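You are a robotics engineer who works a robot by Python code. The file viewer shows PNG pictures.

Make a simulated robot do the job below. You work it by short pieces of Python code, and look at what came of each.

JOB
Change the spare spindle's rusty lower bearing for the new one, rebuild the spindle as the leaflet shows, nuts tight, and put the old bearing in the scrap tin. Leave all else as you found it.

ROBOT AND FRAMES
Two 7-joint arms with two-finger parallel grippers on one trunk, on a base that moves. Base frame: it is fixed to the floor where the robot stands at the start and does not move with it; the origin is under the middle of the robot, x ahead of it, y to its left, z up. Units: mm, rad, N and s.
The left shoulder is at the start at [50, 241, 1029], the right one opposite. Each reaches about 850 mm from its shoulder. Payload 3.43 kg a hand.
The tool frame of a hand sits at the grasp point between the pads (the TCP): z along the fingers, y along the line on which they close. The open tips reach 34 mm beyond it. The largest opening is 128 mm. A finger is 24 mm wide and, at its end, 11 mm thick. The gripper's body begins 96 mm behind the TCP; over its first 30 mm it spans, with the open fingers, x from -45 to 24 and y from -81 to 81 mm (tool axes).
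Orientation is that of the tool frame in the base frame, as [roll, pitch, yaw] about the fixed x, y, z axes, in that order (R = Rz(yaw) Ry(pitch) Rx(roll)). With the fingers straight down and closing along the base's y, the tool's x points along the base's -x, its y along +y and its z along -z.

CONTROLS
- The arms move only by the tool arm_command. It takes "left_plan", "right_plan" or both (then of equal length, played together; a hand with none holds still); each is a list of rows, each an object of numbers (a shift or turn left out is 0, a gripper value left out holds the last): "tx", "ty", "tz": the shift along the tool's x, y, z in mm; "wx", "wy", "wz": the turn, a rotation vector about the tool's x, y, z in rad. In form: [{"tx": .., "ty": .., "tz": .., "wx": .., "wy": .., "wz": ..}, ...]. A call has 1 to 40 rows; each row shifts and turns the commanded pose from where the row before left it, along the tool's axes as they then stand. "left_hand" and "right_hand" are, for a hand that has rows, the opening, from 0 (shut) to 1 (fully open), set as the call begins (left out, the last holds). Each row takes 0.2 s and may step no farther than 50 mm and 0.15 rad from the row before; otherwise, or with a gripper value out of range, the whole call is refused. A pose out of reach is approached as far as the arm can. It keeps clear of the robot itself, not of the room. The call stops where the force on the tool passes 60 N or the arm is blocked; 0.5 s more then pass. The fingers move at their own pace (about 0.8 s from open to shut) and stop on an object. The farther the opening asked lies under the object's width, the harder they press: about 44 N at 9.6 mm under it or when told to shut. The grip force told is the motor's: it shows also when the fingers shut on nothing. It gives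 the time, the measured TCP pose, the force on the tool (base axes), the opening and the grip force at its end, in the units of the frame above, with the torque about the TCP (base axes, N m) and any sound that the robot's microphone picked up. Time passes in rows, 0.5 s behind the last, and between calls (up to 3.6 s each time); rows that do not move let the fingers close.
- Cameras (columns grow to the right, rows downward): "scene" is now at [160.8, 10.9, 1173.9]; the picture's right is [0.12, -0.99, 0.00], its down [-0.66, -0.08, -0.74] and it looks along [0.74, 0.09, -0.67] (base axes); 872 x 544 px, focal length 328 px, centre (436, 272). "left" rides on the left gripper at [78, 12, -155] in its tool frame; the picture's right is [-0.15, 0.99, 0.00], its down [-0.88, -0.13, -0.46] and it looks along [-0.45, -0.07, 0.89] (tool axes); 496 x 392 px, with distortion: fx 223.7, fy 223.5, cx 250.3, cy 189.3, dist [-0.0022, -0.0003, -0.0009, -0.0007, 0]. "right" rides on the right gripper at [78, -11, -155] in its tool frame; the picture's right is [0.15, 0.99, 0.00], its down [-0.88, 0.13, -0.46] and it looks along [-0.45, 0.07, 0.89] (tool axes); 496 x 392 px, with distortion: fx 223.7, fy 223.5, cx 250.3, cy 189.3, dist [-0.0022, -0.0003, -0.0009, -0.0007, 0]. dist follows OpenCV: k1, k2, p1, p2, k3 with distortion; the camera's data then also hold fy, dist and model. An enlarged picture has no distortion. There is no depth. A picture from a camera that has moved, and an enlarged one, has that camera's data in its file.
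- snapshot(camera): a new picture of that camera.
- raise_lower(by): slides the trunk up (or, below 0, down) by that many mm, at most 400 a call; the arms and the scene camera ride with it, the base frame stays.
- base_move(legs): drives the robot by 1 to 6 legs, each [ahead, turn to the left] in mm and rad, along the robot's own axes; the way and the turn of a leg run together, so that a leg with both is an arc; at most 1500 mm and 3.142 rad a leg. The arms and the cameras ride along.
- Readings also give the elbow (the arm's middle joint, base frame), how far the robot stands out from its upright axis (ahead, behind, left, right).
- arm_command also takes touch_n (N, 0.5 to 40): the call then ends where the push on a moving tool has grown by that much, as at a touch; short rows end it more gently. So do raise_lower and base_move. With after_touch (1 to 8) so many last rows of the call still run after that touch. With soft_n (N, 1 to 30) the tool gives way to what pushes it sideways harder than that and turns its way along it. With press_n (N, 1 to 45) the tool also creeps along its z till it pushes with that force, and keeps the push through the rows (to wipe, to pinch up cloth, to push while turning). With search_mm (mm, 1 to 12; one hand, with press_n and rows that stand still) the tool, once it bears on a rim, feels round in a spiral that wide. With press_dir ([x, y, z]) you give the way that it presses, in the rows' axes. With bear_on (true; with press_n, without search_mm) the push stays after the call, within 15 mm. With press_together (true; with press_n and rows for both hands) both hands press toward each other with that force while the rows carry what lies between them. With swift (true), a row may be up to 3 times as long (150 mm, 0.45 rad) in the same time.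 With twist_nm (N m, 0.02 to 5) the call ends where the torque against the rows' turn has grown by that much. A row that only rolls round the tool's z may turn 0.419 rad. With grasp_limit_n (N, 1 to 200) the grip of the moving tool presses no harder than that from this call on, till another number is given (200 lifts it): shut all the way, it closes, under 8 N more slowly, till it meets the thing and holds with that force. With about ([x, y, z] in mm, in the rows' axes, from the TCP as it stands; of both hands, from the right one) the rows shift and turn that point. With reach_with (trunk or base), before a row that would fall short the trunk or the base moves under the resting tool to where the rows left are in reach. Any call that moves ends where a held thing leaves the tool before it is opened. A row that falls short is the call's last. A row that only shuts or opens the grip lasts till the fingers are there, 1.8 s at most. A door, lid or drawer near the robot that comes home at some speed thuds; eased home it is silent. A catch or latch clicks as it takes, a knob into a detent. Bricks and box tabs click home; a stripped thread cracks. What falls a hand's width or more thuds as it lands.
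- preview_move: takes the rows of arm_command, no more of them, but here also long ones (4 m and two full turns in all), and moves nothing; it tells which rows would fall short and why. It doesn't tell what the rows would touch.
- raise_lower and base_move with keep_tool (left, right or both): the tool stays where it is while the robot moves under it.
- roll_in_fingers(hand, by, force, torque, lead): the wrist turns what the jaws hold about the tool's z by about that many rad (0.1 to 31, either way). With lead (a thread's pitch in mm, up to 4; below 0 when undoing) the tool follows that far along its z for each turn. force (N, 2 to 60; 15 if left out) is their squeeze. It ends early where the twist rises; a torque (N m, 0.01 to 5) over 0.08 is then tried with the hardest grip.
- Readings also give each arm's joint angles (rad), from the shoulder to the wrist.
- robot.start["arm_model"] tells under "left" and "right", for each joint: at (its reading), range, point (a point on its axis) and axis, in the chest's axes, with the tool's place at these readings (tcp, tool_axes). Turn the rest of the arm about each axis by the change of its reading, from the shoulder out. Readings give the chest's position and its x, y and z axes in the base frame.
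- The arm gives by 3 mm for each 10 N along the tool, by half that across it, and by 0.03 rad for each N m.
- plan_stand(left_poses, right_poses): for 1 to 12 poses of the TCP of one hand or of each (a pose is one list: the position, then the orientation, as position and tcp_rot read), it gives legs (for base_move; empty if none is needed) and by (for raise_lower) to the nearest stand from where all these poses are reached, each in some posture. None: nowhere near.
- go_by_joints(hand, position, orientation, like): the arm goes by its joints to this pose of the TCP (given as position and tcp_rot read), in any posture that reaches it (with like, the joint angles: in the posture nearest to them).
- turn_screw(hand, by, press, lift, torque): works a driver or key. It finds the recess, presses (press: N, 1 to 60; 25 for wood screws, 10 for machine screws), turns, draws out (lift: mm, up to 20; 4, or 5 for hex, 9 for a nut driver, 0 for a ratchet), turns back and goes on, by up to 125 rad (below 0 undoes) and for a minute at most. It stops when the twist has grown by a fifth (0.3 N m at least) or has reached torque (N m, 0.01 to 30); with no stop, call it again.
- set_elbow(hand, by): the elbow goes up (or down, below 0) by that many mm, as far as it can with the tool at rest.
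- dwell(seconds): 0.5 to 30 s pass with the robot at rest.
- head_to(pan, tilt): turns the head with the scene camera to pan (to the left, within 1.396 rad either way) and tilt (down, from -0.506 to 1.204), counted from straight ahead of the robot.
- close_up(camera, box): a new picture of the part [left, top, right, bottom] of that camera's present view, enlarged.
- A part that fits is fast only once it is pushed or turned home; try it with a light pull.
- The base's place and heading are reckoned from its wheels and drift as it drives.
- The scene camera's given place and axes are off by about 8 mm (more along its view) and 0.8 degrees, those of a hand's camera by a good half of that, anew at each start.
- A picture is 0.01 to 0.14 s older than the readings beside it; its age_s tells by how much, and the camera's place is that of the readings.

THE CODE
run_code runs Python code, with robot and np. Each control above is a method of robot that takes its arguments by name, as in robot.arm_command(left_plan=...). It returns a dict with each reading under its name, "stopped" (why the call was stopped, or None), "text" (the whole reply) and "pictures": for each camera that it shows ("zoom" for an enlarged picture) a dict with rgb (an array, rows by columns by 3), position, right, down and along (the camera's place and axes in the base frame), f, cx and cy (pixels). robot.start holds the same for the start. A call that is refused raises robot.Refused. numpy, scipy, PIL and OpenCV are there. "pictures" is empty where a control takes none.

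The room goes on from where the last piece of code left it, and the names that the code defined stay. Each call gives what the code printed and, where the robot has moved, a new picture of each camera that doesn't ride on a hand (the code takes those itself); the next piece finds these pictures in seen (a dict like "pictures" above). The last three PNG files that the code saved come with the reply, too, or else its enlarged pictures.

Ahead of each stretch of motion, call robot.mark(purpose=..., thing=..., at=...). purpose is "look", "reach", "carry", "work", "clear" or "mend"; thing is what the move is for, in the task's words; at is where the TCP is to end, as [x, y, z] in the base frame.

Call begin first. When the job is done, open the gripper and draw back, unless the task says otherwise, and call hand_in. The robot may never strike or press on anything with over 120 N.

Request:
begin()

```text
The code runs in /workdir/runs/start0.
time: 0.0
left_position: [388.1, 209.2, 1108.0]
left_tcp_rot: [-3.141, -0.001, -3.141]
left_force: [-0.5, -0.2, -0.6]
left_ft_torque: [0.0, 0.0, 0.0]
left_width: 127.9
left_finger_force: 0.0
left_joint angles: [-0.428, 2.545, 0.988, 1.552, -0.7, 1.785, -2.372]
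left_elbow: [171.8, 401.4, 1266.2]
right_position: [297.2, -67.1, 1204.3]
right_tcp_rot: [3.141, -0.001, -3.141]
right_force: [-0.4, -0.6, 0.3]
right_ft_torque: [-0.05, -0.01, -0.03]
right_width: 127.9
right_finger_force: 0.0
right_joint angles: [2.667, 0.286, -1.676, 1.295, -0.56, 2.011, -1.946]
right_elbow: [192.9, -310.3, 1299.2]
trunk travel left (down, up): [-200.0, 201.0]
robot x, y, heading: [-1.3, -0.9, -0.001]
stands out: [436.0, 280.0, 476.0, 374.0]
chest position: [0.6, 0.4, 1029.4]
chest axes: [[1.0, 0.0, 0.0], [0.0, 1.0, 0.0], [0.0, 0.0, 1.0]]
head pan, tilt: [0.12, 0.731]
at 0 s; pictures: scene
```

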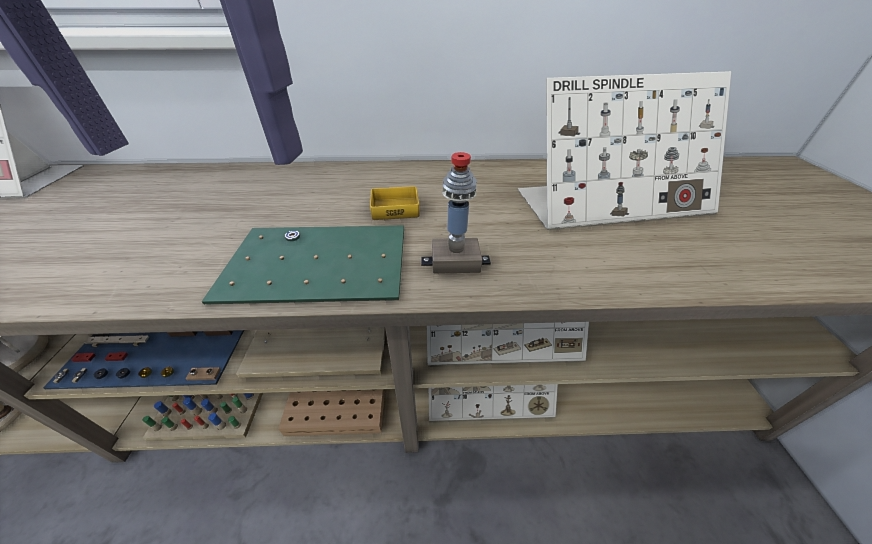

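```python
from PIL import Image
import json
def save(p,name,scale=1):
    im=Image.fromarray(p['rgb'])
    if scale!=1: im=im.resize((int(im.width*scale),int(im.height*scale)),Image.LANCZOS)
    im.save(name)
print(robot.start.keys())
print(robot.start['arm_model'])
print({k:v for k,v in robot.start['pictures']['scene'].items() if k!='rgb'})
r=robot.close_up(camera='scene',box=[535,65,745,235]); save(r['pictures']['zoom'],'leaf.png'); print(r['pictures']['zoom']['rgb'].shape, r['text'])
r=robot.close_up(camera='scene',box=[390,140,530,285]); save(r['pictures']['zoom'],'sp.png'); zsp=r['pictures']['zoom']
r=robot.close_up(camera='scene',box=[195,175,435,315]); save(r['pictures']['zoom'],'mat.png'); zmat=r['pictures']['zoom']
```

```text
dict_keys(['stopped', 'text', 'time', 'left_position', 'left_tcp_rot', 'left_force', 'left_ft_torque', 'left_width', 'left_finger_force', 'left_joint angles', 'left_elbow', 'right_position', 'right_tcp_rot', 'right_force', 'right_ft_torque', 'right_width', 'right_finger_force', 'right_joint angles', 'right_elbow', 'trunk travel left (down, up)', 'robot x, y, heading', 'stands out', 'chest position', 'chest axes', 'head pan, tilt', 'pictures', 'arm_model'])
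{'left': {'at': [-0.42813, 2.54382, 0.98838, 1.55142, -0.699, 1.78547, -2.37138], 'range': [[-1.15192, 2.96706], [-0.40143, 2.56563], [-2.56563, 2.56563], [0.03491, 2.51327], [-2.86234, 2.86234], [-2.00713, 2.00713], [-3.00197, 3.00197]], 'point': [[50.0, 176.8, 0.0], [50.0, 241.2, 0.0], [81.9, 293.5, 69.9], [170.3, 401.8, 237.1], [244.3, 348.1, 272.6], [387.5, 209.5, 316.2], [387.6, 209.5, 261.2]], 'axis': [[0.0, -1.0, 0.0], [0.9097, 0.0, -0.4152], [-0.3432, -0.5627, -0.752], [0.6312, 0.4547, -0.6284], [-0.7021, 0.6792, -0.2137], [0.6952, 0.7188, 0.0003], [-0.0007, 0.0002, 1.0]], 'slides': [False, False, False, False, False, False, False], 'tcp': [387.7, 209.5, 80.2], 'tool_axes': [[-1.0, -0.0014, -0.0007], [-0.0014, 1.0, -0.0002], [0.0007, -0.0002, -1.0]]}, 'right': {'at': [2.66616, 0.28554, -1.67499, 1.29503, -0.56095, 2.00992, -1.94569], 'range': [[-1.15192, 2.96706], [-0.40143, 2.56563], [-2.56563, 2.56563], [0.03491, 2.51327], [-2.86234, 2.86234], [-2.00713, 2.00713], [-3.00197, 3.00197]], 'point': [[50.0, -176.7, 0.0], [50.0, -241.1, 0.0], [90.8, -267.3, 79.3], [190.6, -309.4, 268.5], [229.7, -239.2, 324.7], [297.4, -67.6, 411.7], [297.4, -67.5, 356.7]], 'axis': [[0.0, -1.0, 0.0], [0.8891, 0.0, -0.4578], [0.4392, -0.2817, 0.8531], [-0.8708, 0.0997, 0.4813], [0.332, 0.8415, 0.4262], [-0.9303, 0.3669, 0.0002], [0.0003, 0.0011, -1.0]], 'slides': [False, False, False, False, False, False, False], 'tcp': [297.5, -67.3, 175.7], 'tool_axes': [[-1.0, 0.0008, -0.0003], [0.0008, 1.0, 0.0011], [0.0003, 0.0011, -1.0]]}}
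{'position': array([ 160.8,   10.9, 1173.9]), 'right': array([ 0.1198, -0.9928,  0.    ]), 'down': array([-0.6635, -0.0801, -0.7438]), 'along': array([ 0.7385,  0.0891, -0.6684]), 'f': 327.6, 'cx': 436.0, 'cy': 272.0, 'age_s': 0.033}
(544, 872, 3) 3.20 times; it has an f, cx and cy of its own
at 0 s; pictures: leaf.png, sp.png, mat.png
```

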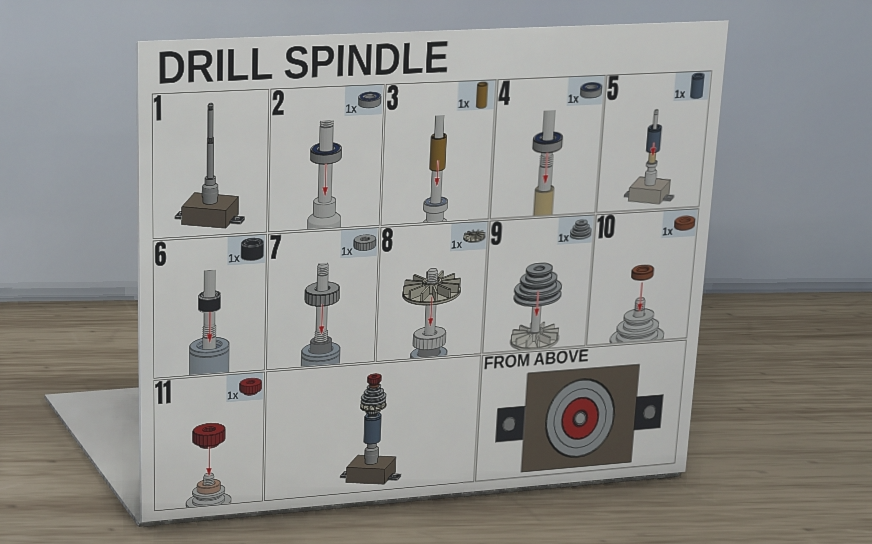

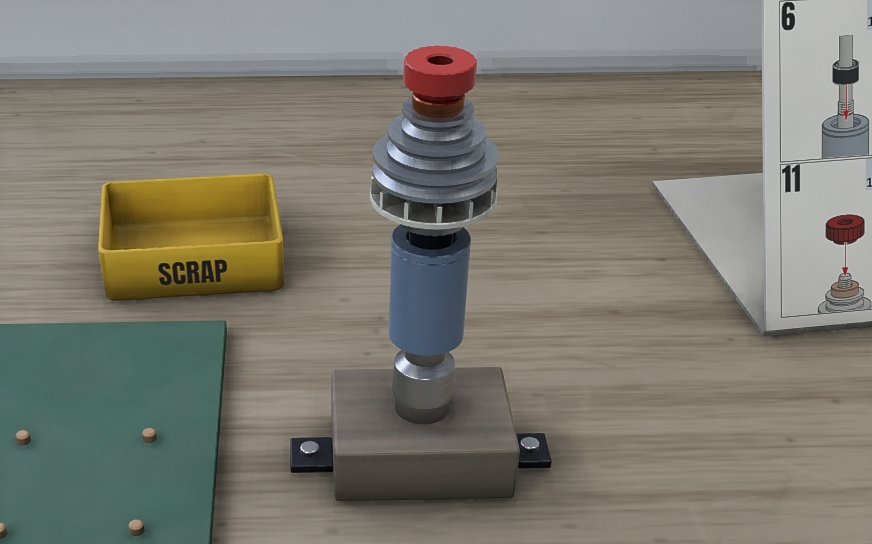

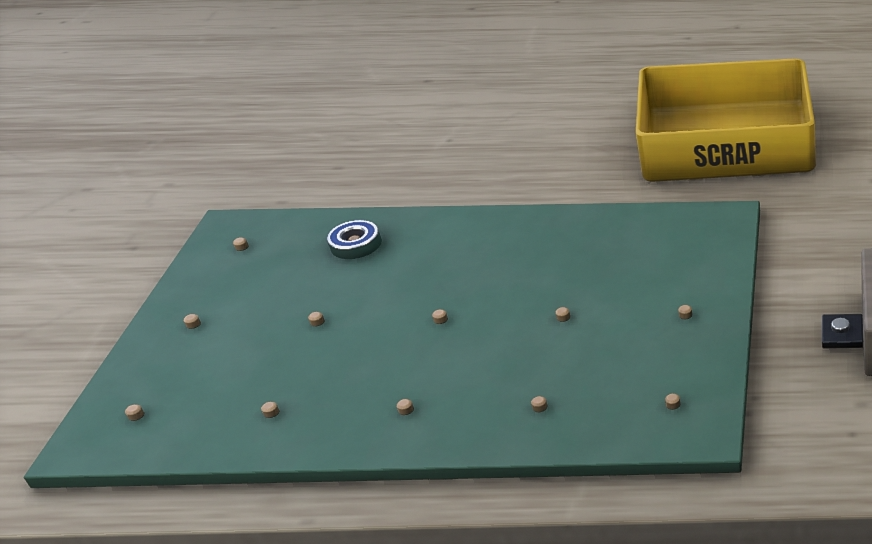

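```python
r=robot.close_up(camera='scene',box=[545,85,645,145]); save(r['pictures']['zoom'],'l1.png',1.5); print(r['text'])
r=robot.close_up(camera='scene',box=[635,80,735,140]); save(r['pictures']['zoom'],'l2.png',1.5)
r=robot.close_up(camera='scene',box=[545,130,645,190]); save(r['pictures']['zoom'],'l3.png',1.5)
```

```text
8.72 times; it has an f, cx and cy of its own
at 0 s; pictures: l1.png, l2.png, l3.png
```

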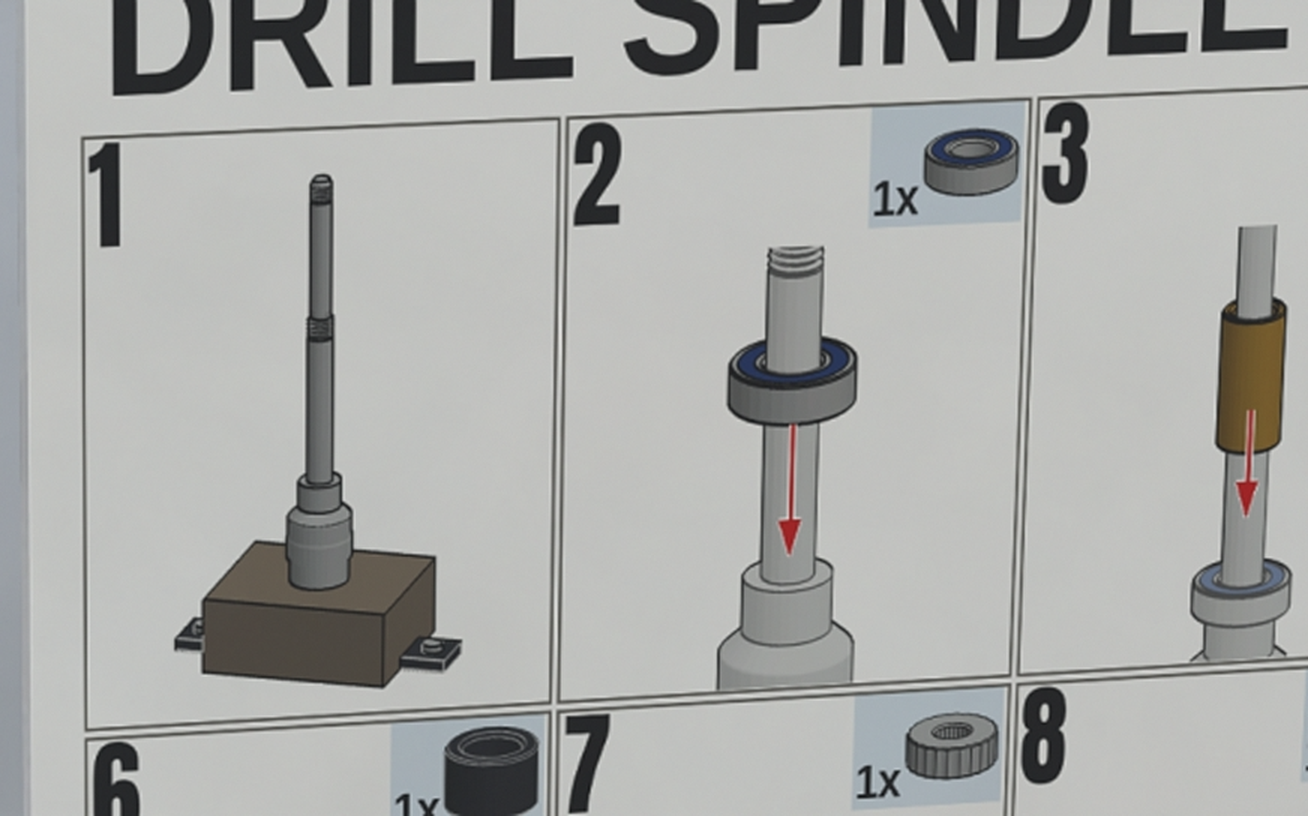

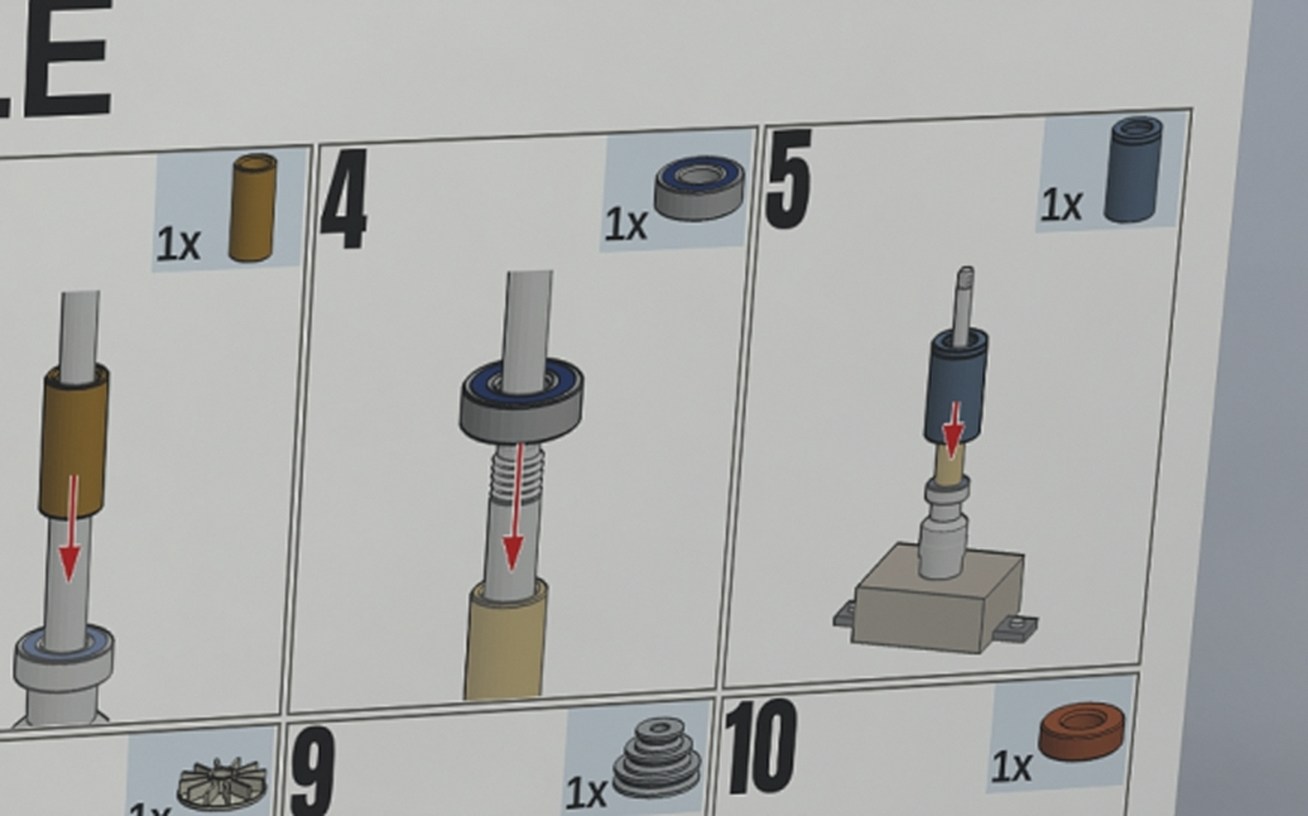

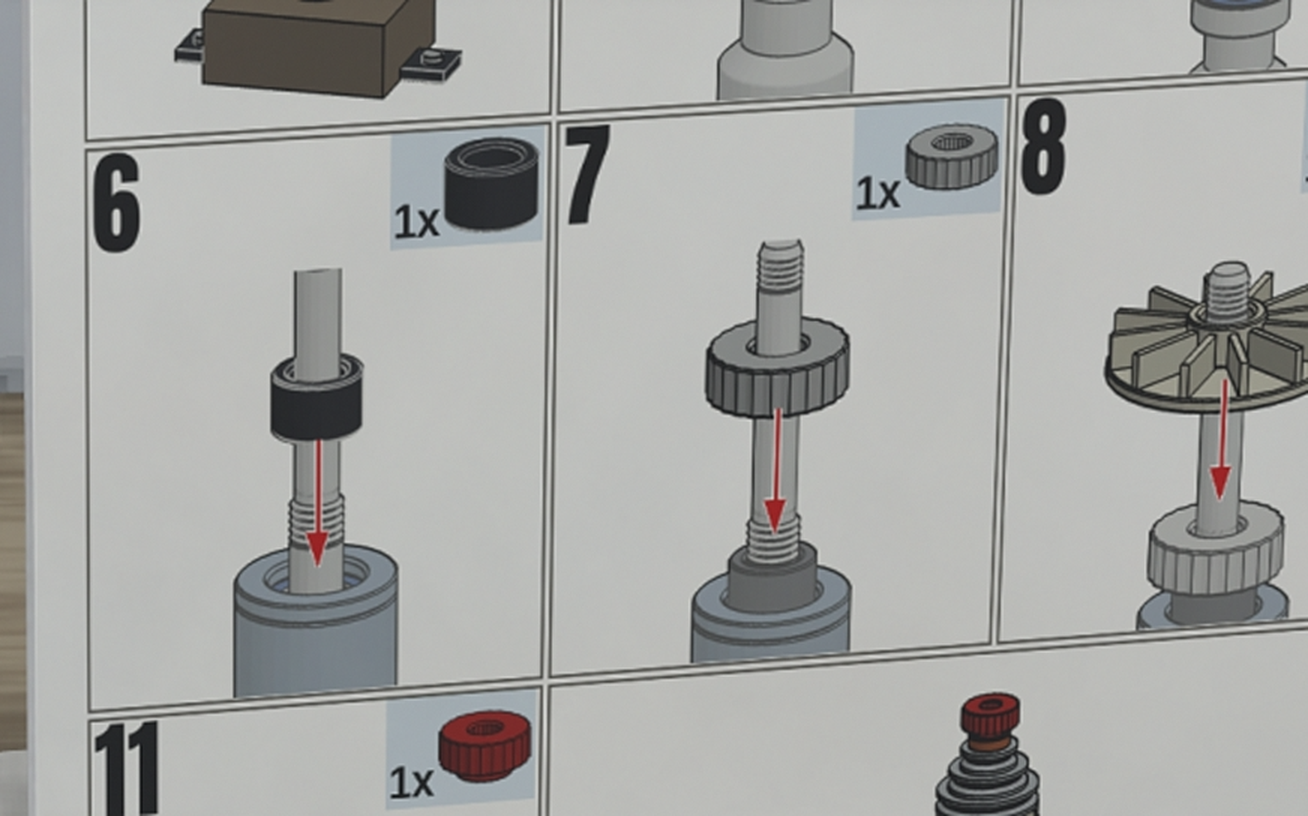

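```python
r=robot.close_up(camera='scene',box=[635,125,735,185]); save(r['pictures']['zoom'],'l4.png',1.5); print(r['text'])
r=robot.close_up(camera='scene',box=[545,170,645,230]); save(r['pictures']['zoom'],'l5.png',1.5)
r=robot.close_up(camera='scene',box=[420,145,500,235]); save(r['pictures']['zoom'],'l6.png',1.5); print(r['text'])
```

```text
8.72 times; it has an f, cx and cy of its own
6.04 times; it has an f, cx and cy of its own
at 0 s; pictures: l4.png, l5.png, l6.png
```

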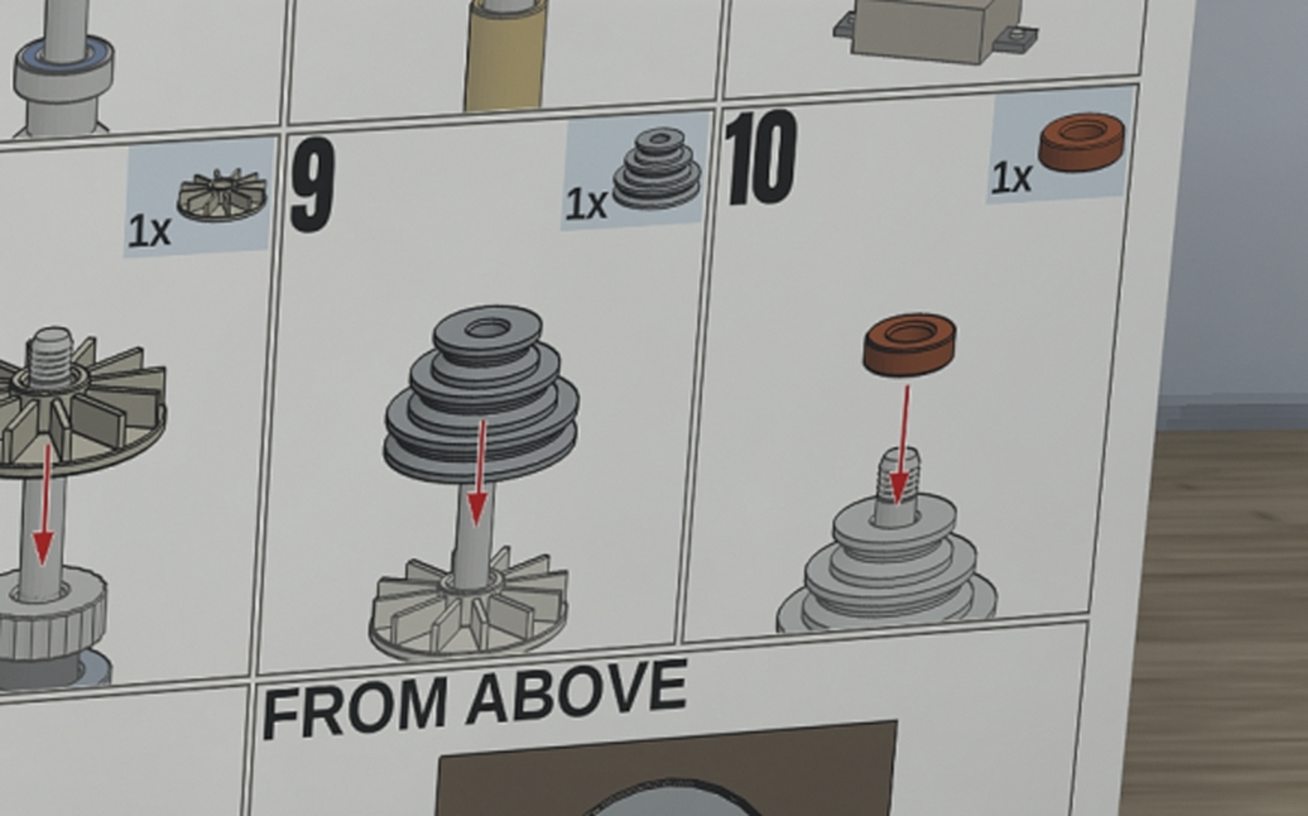

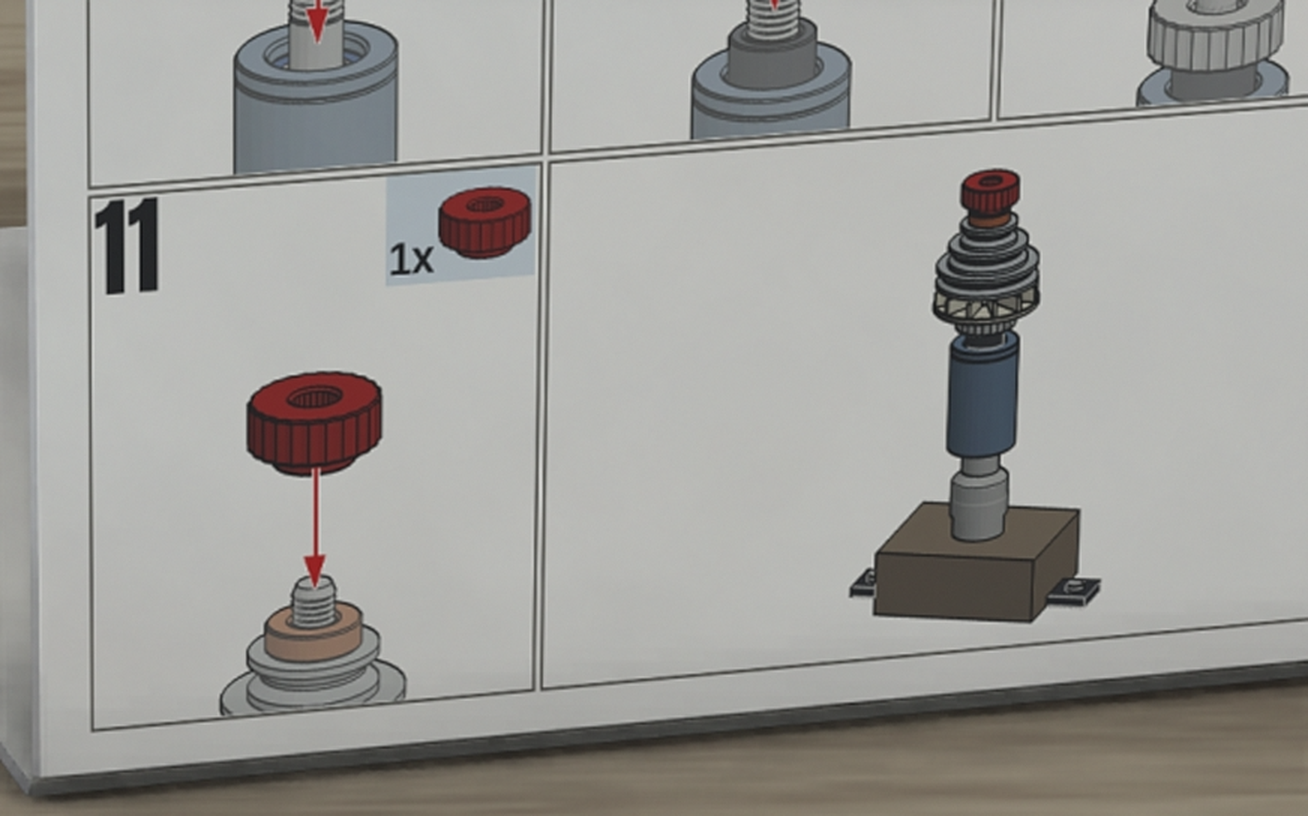

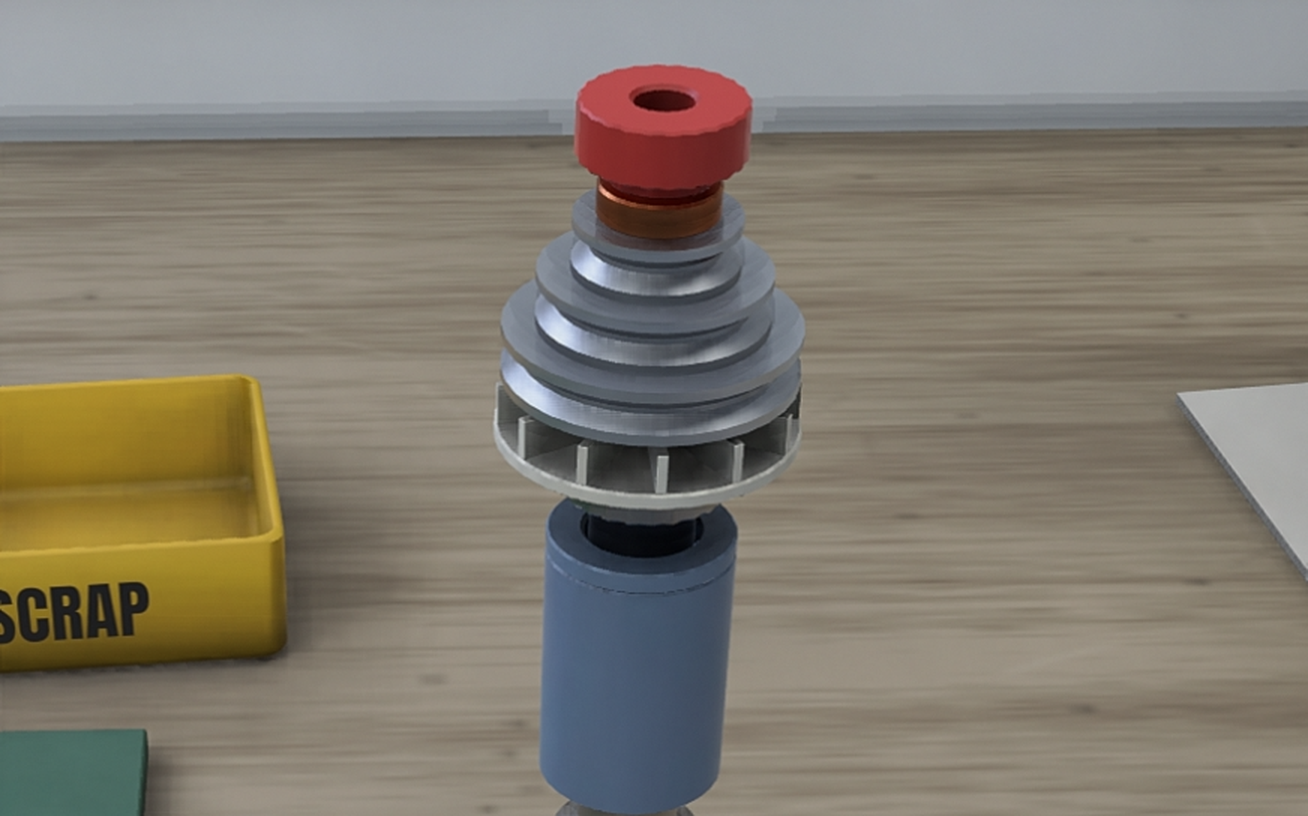

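```python
L0=robot.snapshot(camera='left')['pictures']['left']; R0=robot.snapshot(camera='right')['pictures']['right']; S0=robot.snapshot(camera='scene')['pictures']['scene']
save(L0,'L0.png',2); save(R0,'R0.png',2)
for p in (L0,R0): print({k:v for k,v in p.items() if k!='rgb'})
```

```text
{'position': array([ 310.1,  221.2, 1263.3]), 'right': array([1.434e-01, 9.896e-01, 6.000e-04]), 'down': array([ 0.8803, -0.1279,  0.457 ]), 'along': array([ 0.4523, -0.065 , -0.8895]), 'f': 223.7, 'cx': 250.3, 'cy': 189.3, 'fy': 223.5, 'dist': array([-0.0022, -0.0003, -0.0009, -0.0007,  0.    ]), 'model': 'radial', 'age_s': 0.03}
{'position': array([ 219.7,  -78.7, 1360.3]), 'right': array([-1.446e-01,  9.895e-01,  3.000e-04]), 'down': array([0.8808, 0.1285, 0.4557]), 'along': array([ 0.4509,  0.0661, -0.8901]), 'f': 223.7, 'cx': 250.3, 'cy': 189.3, 'fy': 223.5, 'dist': array([-0.0022, -0.0003, -0.0009, -0.0007,  0.    ]), 'model': 'radial', 'age_s': 0.021}
at 0 s; pictures: L0.png, R0.png
```

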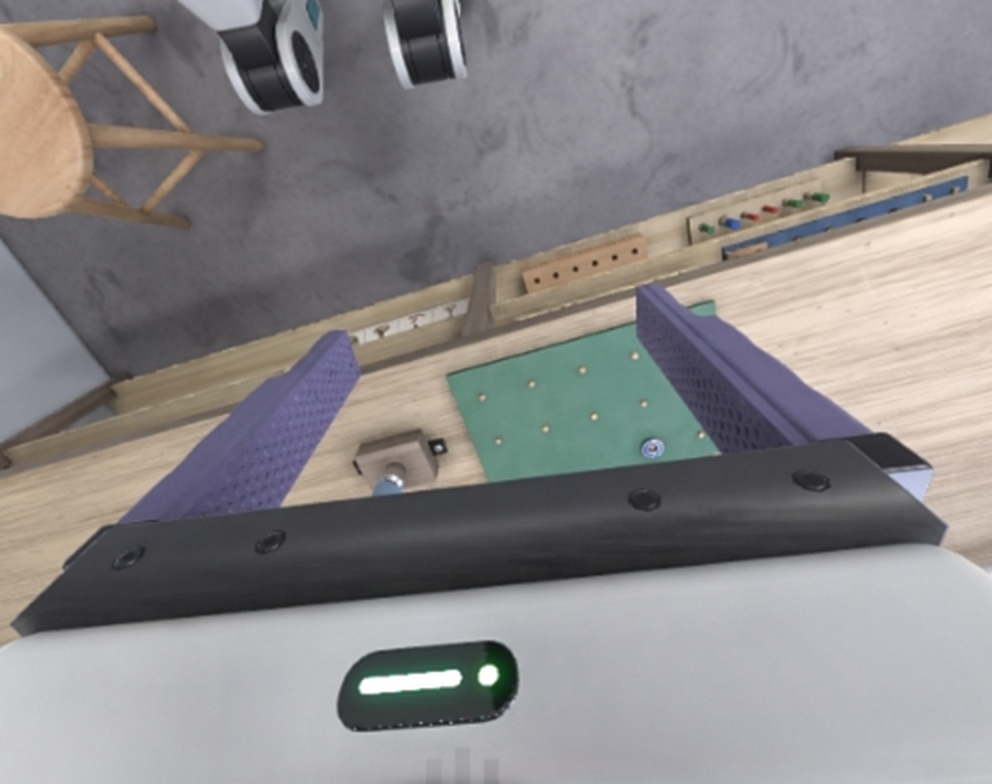

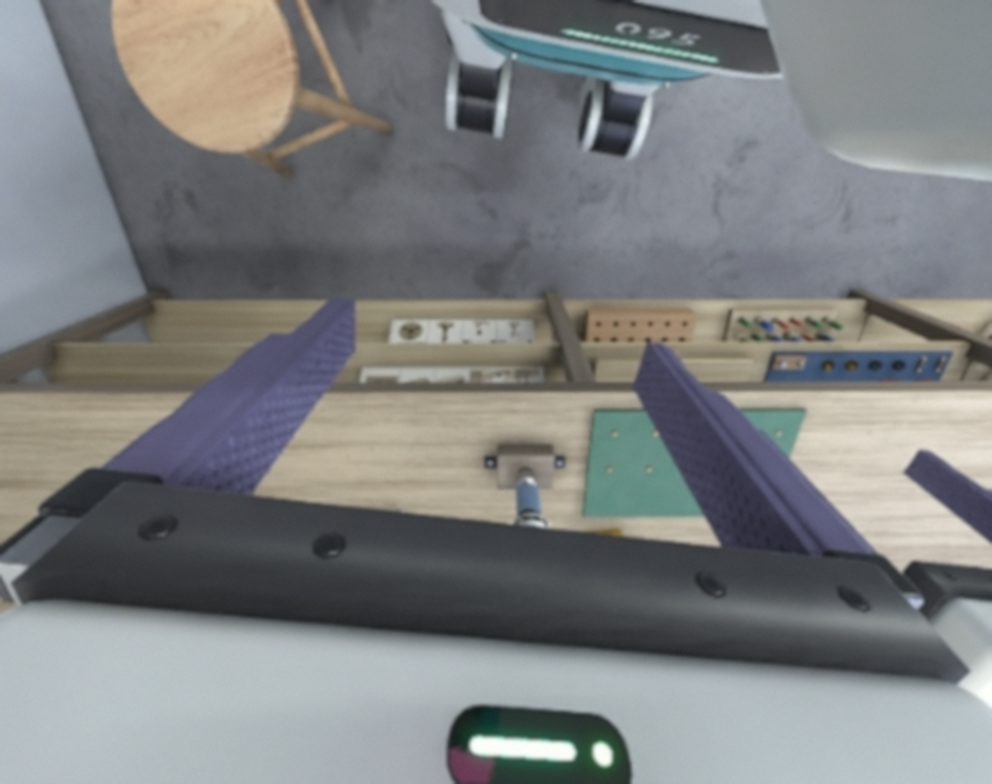

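```python
zl=robot.close_up(camera='left',box=[165,135,375,260])['pictures']['zoom']; save(zl,'zl.png',2)
zr=robot.close_up(camera='right',box=[230,185,410,275])['pictures']['zoom']; save(zr,'zr.png',2)
print({k:v for k,v in zl.items() if k!='rgb'}, zl['rgb'].shape)
print({k:v for k,v in zr.items() if k!='rgb'}, zr['rgb'].shape)
print({k:v for k,v in zmat.items() if k!='rgb'})
print({k:v for k,v in zsp.items() if k!='rgb'})
```

```text
{'position': array([ 310.1,  221.2, 1263.3]), 'right': array([1.434e-01, 9.896e-01, 6.000e-04]), 'down': array([ 0.8803, -0.1279,  0.457 ]), 'along': array([ 0.4523, -0.065 , -0.8895]), 'f': 527.6, 'cx': 201.0, 'cy': 174.2, 'age_s': 0.03} (388, 496, 3)
{'position': array([ 219.7,  -78.7, 1360.3]), 'right': array([-1.446e-01,  9.895e-01,  3.000e-04]), 'down': array([0.8808, 0.1285, 0.4557]), 'along': array([ 0.4509,  0.0661, -0.8901]), 'f': 614.4, 'cx': 55.6, 'cy': 81.4, 'age_s': 0.021} (388, 496, 3)
{'position': array([ 160.8,   10.9, 1173.9]), 'right': array([ 0.1198, -0.9928,  0.    ]), 'down': array([-0.6635, -0.0801, -0.7438]), 'along': array([ 0.7385,  0.0891, -0.6684]), 'f': 1190.1, 'cx': 875.6, 'cy': 370.1, 'age_s': 0.033}
{'position': array([ 160.8,   10.9, 1173.9]), 'right': array([ 0.1198, -0.9928,  0.    ]), 'down': array([-0.6635, -0.0801, -0.7438]), 'along': array([ 0.7385,  0.0891, -0.6684]), 'f': 1228.9, 'cx': 346.0, 'cy': 495.2, 'age_s': 0.033}
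at 0 s; pictures: zl.png, zr.png
```

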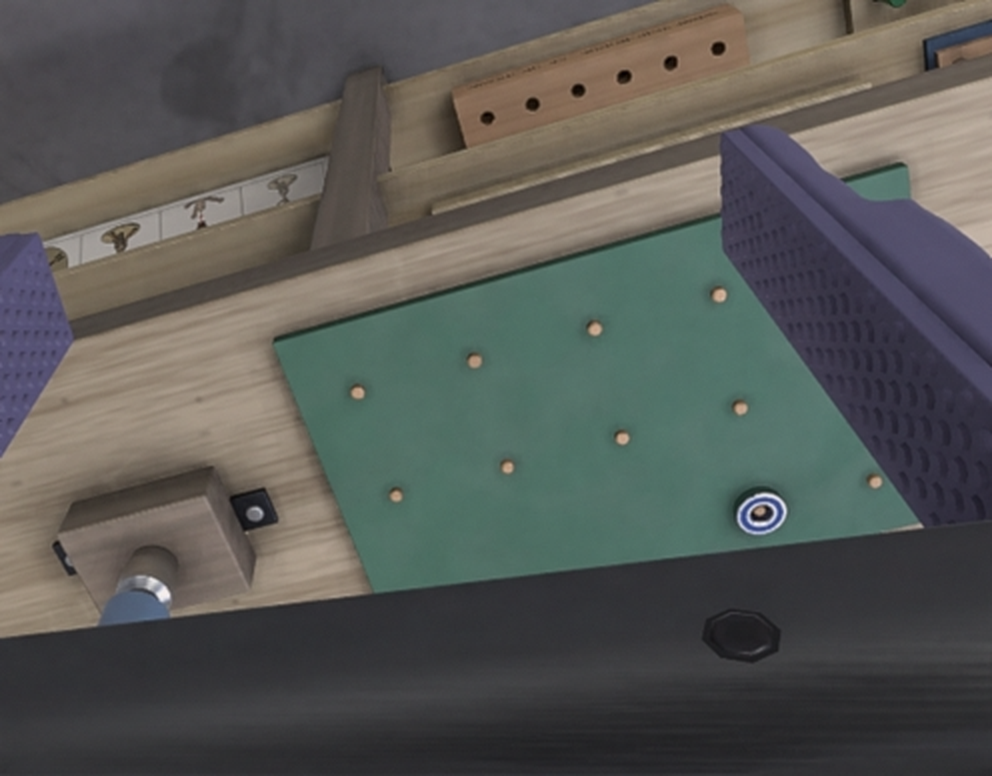

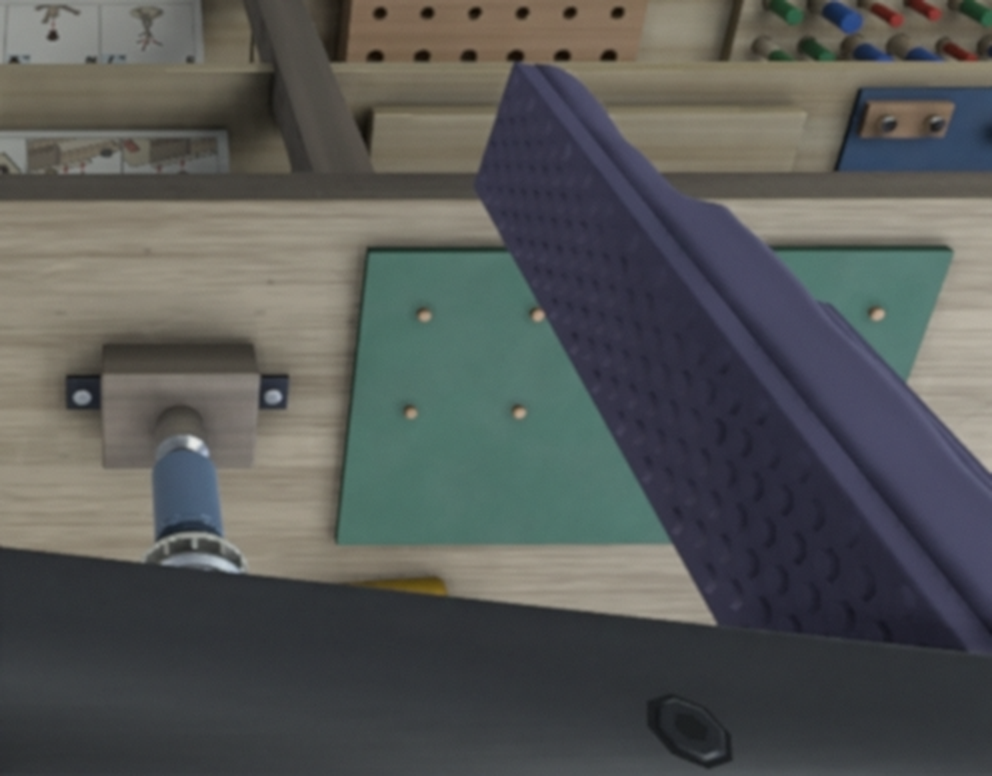

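```python
import cv2
from scipy.spatial.transform import Rotation as Rot
from scipy.optimize import least_squares
np.set_printoptions(precision=2,suppress=True,linewidth=160)
def camR(p):
    M=np.array([p['right'],p['down'],p['along']],float).T
    U,_,Vt=np.linalg.svd(M); return U@Vt
def ray(p,u,v):
    x=(u-p['cx'])/p['f']; y=(v-p['cy'])/p.get('fy',p['f'])
    if 'dist' in p:
        K=np.eye(3); x,y=cv2.undistortPoints(np.array([[[x,y]]],float),K,np.array(p['dist']))[0,0]
    d=camR(p)@np.array([x,y,1.]); return np.array(p['position'],float), d/np.linalg.norm(d)
def proj(p,X):
    X=np.atleast_2d(X); c=(X-p['position'])@camR(p)
    u=c[:,0]/c[:,2]*p['f']+p['cx']; v=c[:,1]/c[:,2]*p.get('fy',p['f'])+p['cy']
    return np.squeeze(np.stack([u,v],1))
def tri(obs):
    A=np.zeros((3,3));b=np.zeros(3);rs=[ray(*o) for o in obs]
    for o,d in rs:
        M=np.eye(3)-np.outer(d,d);A+=M;b+=M@o
    X=np.linalg.solve(A,b)
    return X,np.array([np.linalg.norm(np.cross(X-o,d)) for o,d in rs])
def onz(p,u,v,z):
    o,d=ray(p,u,v); return o+d*(z-o[2])/d[2]
pz_s={'a1':(672.5,399.5),'a2':(539,402),'a3':(404.5,405),'a4':(269,407.5),'a5':(134,410),'b1':(685,310),'b2':(562.5,312),'b3':(440,314.5),'b4':(316,317),'b5':(191,319),'c4':(353.5,238),'c5':(240,242)}
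pz_l={'a1':(357.5,393),'a2':(474.5,361),'a3':(595,329),'a4':(719.5,295.5),'b1':(396,495.5),'b2':(507,467.5),'b3':(622.5,438.5),'b4':(741,408.5),'c5':(875,482),'c4':(760,511)}
pz_r={'a1':(424,315.5),'a2':(538,315.5),'a5':(877,314.5),'b1':(410.5,412.5),'b2':(519,412.5)}
for k in pz_s:
    obs=[(zmat,*pz_s[k])]
    if k in pz_l: obs.append((zl,pz_l[k][0]/2,pz_l[k][1]/2))
    if k in pz_r: obs.append((zr,pz_r[k][0]/2,pz_r[k][1]/2))
    if len(obs)>1: print(k,*tri(obs), tri(obs[1:]) if len(obs)==3 else '')
print(tri([(zsp,309.5,447),(zl,127.5,257),(zr,136.5,198.5)]))
print(tri([(zsp,530,442.5),(zr,41,198.7)]))
```

```text
a1 [587.94 160.53 763.45] [7.39 3.73 5.8 ] (array([586.73, 157.26, 770.96]), array([2.72, 2.72]))
a2 [577.16 225.78 764.5 ] [7.87 3.77 6.38] (array([576.33, 221.61, 771.86]), array([3.07, 3.07]))
a3 [559.07 289.25 770.39] [5.45 5.45] 
a4 [548.21 353.15 771.73] [5.76 5.76] 
a5 [577.62 461.86 723.35] [5.75 5.75] 
b1 [658.41 171.19 763.11] [7.03 3.6  5.53] (array([657.05, 167.88, 769.18]), array([2.78, 2.78]))
b2 [647.81 236.3  764.03] [7.76 3.77 6.02] (array([647.  , 232.19, 769.78]), array([2.94, 2.94]))
b3 [628.63 299.83 770.26] [4.96 4.96] 
b4 [618.02 364.05 770.95] [5.3 5.3] 
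c4 [685.5  373.79 773.89] [5.13 5.13] 
c5 [675.54 437.63 772.68] [5.39 5.39] 
(array([663.08,  86.81, 758.04]), array([6.08, 3.36, 5.09]))
(array([705.46, -27.14, 732.82]), array([0.99, 0.99]))
at 0 s; pictures: none, as the robot has not moved
```

```python
z6=robot.close_up(camera='scene',box=[420,145,500,235])['pictures']['zoom']
z7=robot.close_up(camera='scene',box=[415,195,500,285])['pictures']['zoom']; save(z7,'z7.png',1.5)
zb=760
A=onz(zsp,309.5,447,zb+2);B=onz(zsp,530,442.5,zb+2);print(A,B,(A+B)/2,np.linalg.norm(A-B))
C=(A+B)/2
def axis_z(p,u,v,C):
    o,d=ray(p,u,v); t=((C[:2]-o[:2])@d[:2])/(d[:2]@d[:2]); X=o+t*d; return X, (X-o)@camR(p)[:,2]/p['f']
for n,(u,v),w in [('red top',(664,100),176),('pulley top',(659,215),173),('pul2',(656,272),238),('pul3',(653,330),304),('fan',(648,420),308),('quill top',(641,535),192),('quill bot',(630,765),180),('orange',(660,200),126)]:
    X,s=axis_z(z6,u/1.5,v/1.5,C); print(n,X,w/1.5*s)
for k in pz_s: print(k,onz(zmat,*pz_s[k],768))
for uv in [(25,478),(741,463),(759,202),(209,211)]: print(onz(zmat,*uv,763))
for uv in [(0,324),(872,304),(400,314),(80,163),(800,155)]: print('edge',onz(S0,*uv,757))
```

```text
[651.16  89.35 762.  ] [668.75 -25.41 762.  ] [659.95  31.97 762.  ] 116.09823014178455
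red top [659.96  31.91 968.14] 30.105682785132664
pulley top [659.96  31.73 947.54] 30.393995209297145
pul2 [659.96  31.73 936.91] 42.38327316012644
pul3 [659.96  31.73 925.79] 54.89744581623807
fan [659.96  31.78 907.89] 56.86033162109323
quill top [659.95  31.96 883.83] 36.4858814876891
quill bot [659.96  31.76 831.23] 36.33548529347966
orange [659.96  31.7  950.29] 22.058529281418547
a1 [575.5  162.54 768.  ]
a2 [565.81 227.77 768.  ]
a3 [555.77 293.04 768.  ]
a4 [546.05 358.63 768.  ]
a5 [536.41 423.68 768.  ]
b1 [645.2  173.15 768.  ]
b2 [635.6  238.37 768.  ]
b3 [625.64 303.16 768.  ]
b4 [615.63 368.44 768.  ]
b5 [606.   434.15 768.  ]
c4 [687.1  380.58 768.  ]
c5 [675.44 444.15 768.  ]
[491.77 452.85 763.  ]
[541.55 121.28 763.  ]
[759.29 155.1  763.  ]
[709.75 484.61 763.  ]
edge [411.91 751.82 757.  ]
edge [ 629.52 -686.76  757.  ]
edge [510.29 113.49 757.  ]
edge [ 982.   1194.18  757.  ]
edge [ 1308.5  -1009.28   757.  ]
at 0 s; pictures: z7.png
```

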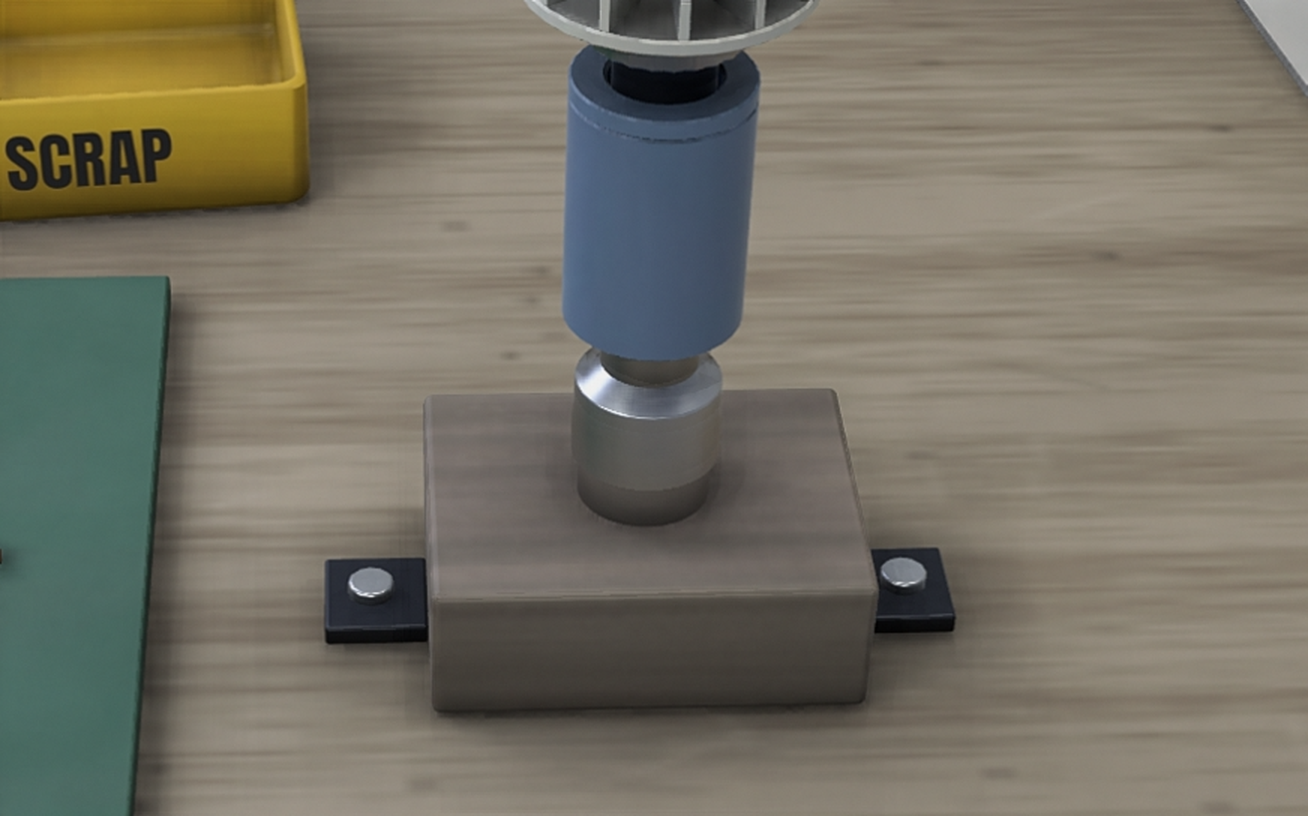

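```python
for n,uv in [('w1',(280,110)),('w2',(430,85)),('stool leg',(262,146)),('stool leg2',(188,222)),('stool leg3',(156,22)),('bench leg',(485,263)),('bench legL',(850,152))]:
    print('L',n,onz(L0,uv[0]/2,uv[1]/2,0),onz(L0,uv[0]/2,uv[1]/2,50))
for n,uv in [('w1',(478,135)),('w2',(612,155)),('stool leg',(390,127)),('stool leg2',(290,174)),('bench leg',(552,291)),('bench legL',(858,293))]:
    print('R',n,onz(R0,uv[0]/2,uv[1]/2,0),onz(R0,uv[0]/2,uv[1]/2,50))
print('tin',[onz(zsp,*uv,757) for uv in [(107,298),(283,290)]])
for uv in [(104,250),(281,241),(272,176),(104,183)]: print(onz(zsp,*uv,787))
AM=robot.start['arm_model']
def fk(q,side='left',allp=False):
    m=AM[side]; R=np.eye(3); t=np.zeros(3); pts=[];axs=[]
    for i in range(7):
        a=np.array(m['axis'][i]);a=a/np.linalg.norm(a);p=np.array(m['point'][i])
        pts.append(R@p+t); axs.append(R@a)
        Ri=Rot.from_rotvec(a*(q[i]-m['at'][i])).as_matrix()
        t=R@(p-Ri@p)+t; R=R@Ri
    T=R@np.array(m['tcp'])+t; Rt=R@np.array(m['tool_axes']).T
    return (T,Rt,np.array(pts),np.array(axs)) if allp else (T,Rt)
print(fk(robot.start['left_joint angles']))
dn=[np.pi,0,np.pi]
print(robot.plan_stand(left_poses=[[660,32,1050]+dn,[660,32,870]+dn,[536,424,800]+dn,[687,380,800]+dn,[790,190,850]+dn])['text'])
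```

```text
L w1 [ 150.98 -295.02    0.  ] [ 157.28 -274.59   50.  ]
L w2 [153.03  75.8    0.  ] [159.25  81.55  50.  ]
L stool leg [ 218.72 -368.01    0.  ] [ 222.34 -344.69   50.  ]
L stool leg2 [ 363.43 -634.74    0.  ] [ 361.32 -600.86   50.  ]
L stool leg3 [ -52.33 -509.02    0.  ] [ -37.98 -480.12   50.  ]
L bench leg [585.69 137.95   0.  ] [574.78 141.24  50.  ]
L bench legL [ 443.21 1094.88    0.  ] [ 437.94 1060.3    50.  ]
R w1 [ 194.09 -142.78    0.  ] [ 195.03 -140.42   50.  ]
R w2 [188.6  223.67   0.  ] [189.74 212.56  50.  ]
R stool leg [ 209.43 -375.78    0.  ] [ 209.81 -364.86   50.  ]
R stool leg2 [ 363.63 -645.67    0.  ] [ 358.34 -624.83   50.  ]
R bench leg [583.22 136.11   0.  ] [569.86 128.21  50.  ]
R bench legL [ 451.55 1082.89    0.  ] [ 443.02 1040.19   50.  ]
tin [array([784.74, 234.94, 757.  ]), array([806.75, 128.4 , 757.  ])]
[791.27 234.57 787.  ]
[814.58 129.85 787.  ]
[896.57 149.07 787.  ]
[873.8  257.02 787.  ]
(array([387.83, 209.4 ,  80.01]), array([[-1., -0.,  0.],
       [-0.,  1.,  0.],
       [-0.,  0., -1.]]))
legs: [[300.0, 0.0]]
by: 0.0
at 0 s; pictures: scene
```

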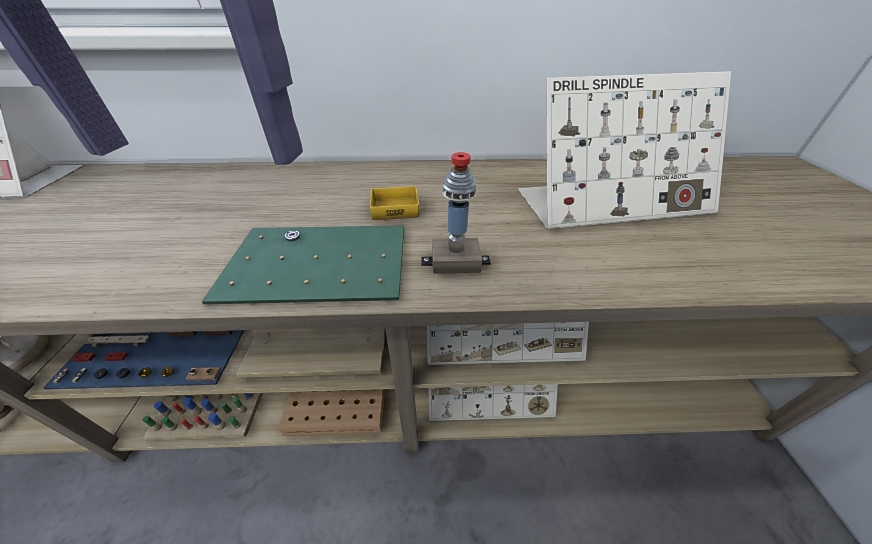

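```python
RDN=np.array([[-1,0,0],[0,1,0],[0,0,-1.]])
def Rtool(yaw=0,tilt=0):
    # yaw about base z; tilt>0: fingers lean away from the robot (towards tool -x)
    return Rot.from_euler('z',yaw).as_matrix()@RDN@Rot.from_euler('y',-tilt).as_matrix()
print(Rtool(0,0.3))
lo=np.array(AM['left']['range'])[:,0];hi=np.array(AM['left']['range'])[:,1]
def ik(P,R,q0,w=0.0):
    def f(q):
        T,Rt=fk(q); 
        m=(q-(lo+hi)/2)/((hi-lo)/2)
        return np.r_[T-P,300*Rot.from_matrix(Rt@R.T).as_rotvec(),w*m**4]
    s=least_squares(f,np.clip(q0,lo+1e-3,hi-1e-3),bounds=(lo,hi),max_nfev=100)
    return s.x,np.linalg.norm(s.fun[:6]),min((s.x-lo).min(),(hi-s.x).min())
q0=np.array(robot.start['left_joint angles'])
for (bx,by_,bh) in [(200,0,0),(230,17,0.15),(240,-24,-0.2)]:
  for up in (0,100,200):
    Rb=Rot.from_euler('z',bh).as_matrix(); o=np.array([bx,by_,1029+up])
    out=[]
    for P,yaw,tilt in [((660,32,1050),-.4,0),((660,32,870),-.4,0),((536,424,800),0,0),((575,162,800),0,0),((687,380,800),0,0),((845,192,830),0,0.3)]:
        q,e,m=ik(Rb.T@(np.array(P)-o),Rb.T@Rtool(yaw,tilt),q0,2.)
        out.append((round(e,1),round(m,2),round(q[3],2),round(q[5],2)))
    print(bx,bh,up,[tuple(float(x) for x in o) for o in out])
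```

```text
[[-0.96  0.    0.3 ]
 [ 0.    1.    0.  ]
 [-0.3   0.   -0.96]]
200 0 0 [(93.9, 0.0, 1.67, 1.63), (76.0, 0.0, 1.85, 1.31), (0.0, 0.34, 2.1, 1.33), (0.0, 0.07, 2.11, 1.13), (0.0, 0.25, 1.58, 1.18), (40.6, 0.0, 1.43, 1.01)]
200 0 100 [(77.2, 0.0, 1.78, 1.51), (93.4, 0.0, 1.94, 1.03), (0.0, 0.41, 2.05, 1.01), (9.2, 0.0, 2.09, 0.89), (0.0, 0.05, 1.53, 0.91), (71.8, 0.0, 1.54, 0.71)]
200 0 200 [(77.8, 0.0, 1.87, 1.25), (131.2, 0.0, 1.99, 0.77), (0.0, 0.1, 1.89, 0.52), (71.6, 0.0, 2.1, 0.59), (36.8, 0.0, 1.56, 0.48), (124.6, 0.0, 1.63, 0.48)]
230 0.15 0 [(141.3, 0.0, 1.81, 1.47), (128.1, 0.0, 1.98, 1.2), (0.0, 0.4, 2.12, 1.22), (18.4, 0.0, 2.12, 1.21), (0.0, 0.12, 1.58, 1.18), (90.2, 0.0, 1.61, 0.95)]
230 0.15 100 [(128.3, 0.0, 1.91, 1.38), (145.0, 0.0, 2.05, 0.97), (0.0, 0.34, 2.07, 0.85), (54.3, 0.0, 2.17, 0.89), (0.1, 0.0, 1.53, 0.88), (119.9, 0.0, 1.7, 0.7)]
230 0.15 200 [(129.9, 0.0, 2.0, 1.16), (180.4, 0.0, 2.1, 0.75), (0.1, 0.0, 1.91, 0.47), (110.9, 0.0, 2.17, 0.62), (61.9, 0.0, 1.66, 0.54), (169.0, 0.0, 1.76, 0.5)]
240 -0.2 0 [(1.8, 0.0, 1.64, 1.85), (0.0, 0.02, 1.96, 1.31), (0.0, 0.08, 2.26, 1.93), (0.0, 0.05, 2.46, 1.11), (0.0, 0.33, 1.88, 1.35), (0.0, 0.23, 1.67, 0.99)]
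240 -0.2 100 [(0.0, 0.03, 1.86, 1.49), (1.3, 0.0, 1.99, 1.14), (0.0, 0.08, 2.2, 1.7), (0.0, 0.11, 2.4, 0.85), (0.0, 0.36, 1.83, 1.07), (0.0, 0.08, 1.64, 0.74)]
240 -0.2 200 [(0.0, 0.02, 1.97, 1.27), (46.1, 0.0, 2.05, 0.79), (0.0, 0.48, 2.03, 0.37), (20.9, 0.0, 2.25, 0.5), (0.1, 0.09, 1.68, 0.59), (30.1, 0.0, 1.63, 0.39)]
at 0 s; pictures: none, as the robot has not moved
```

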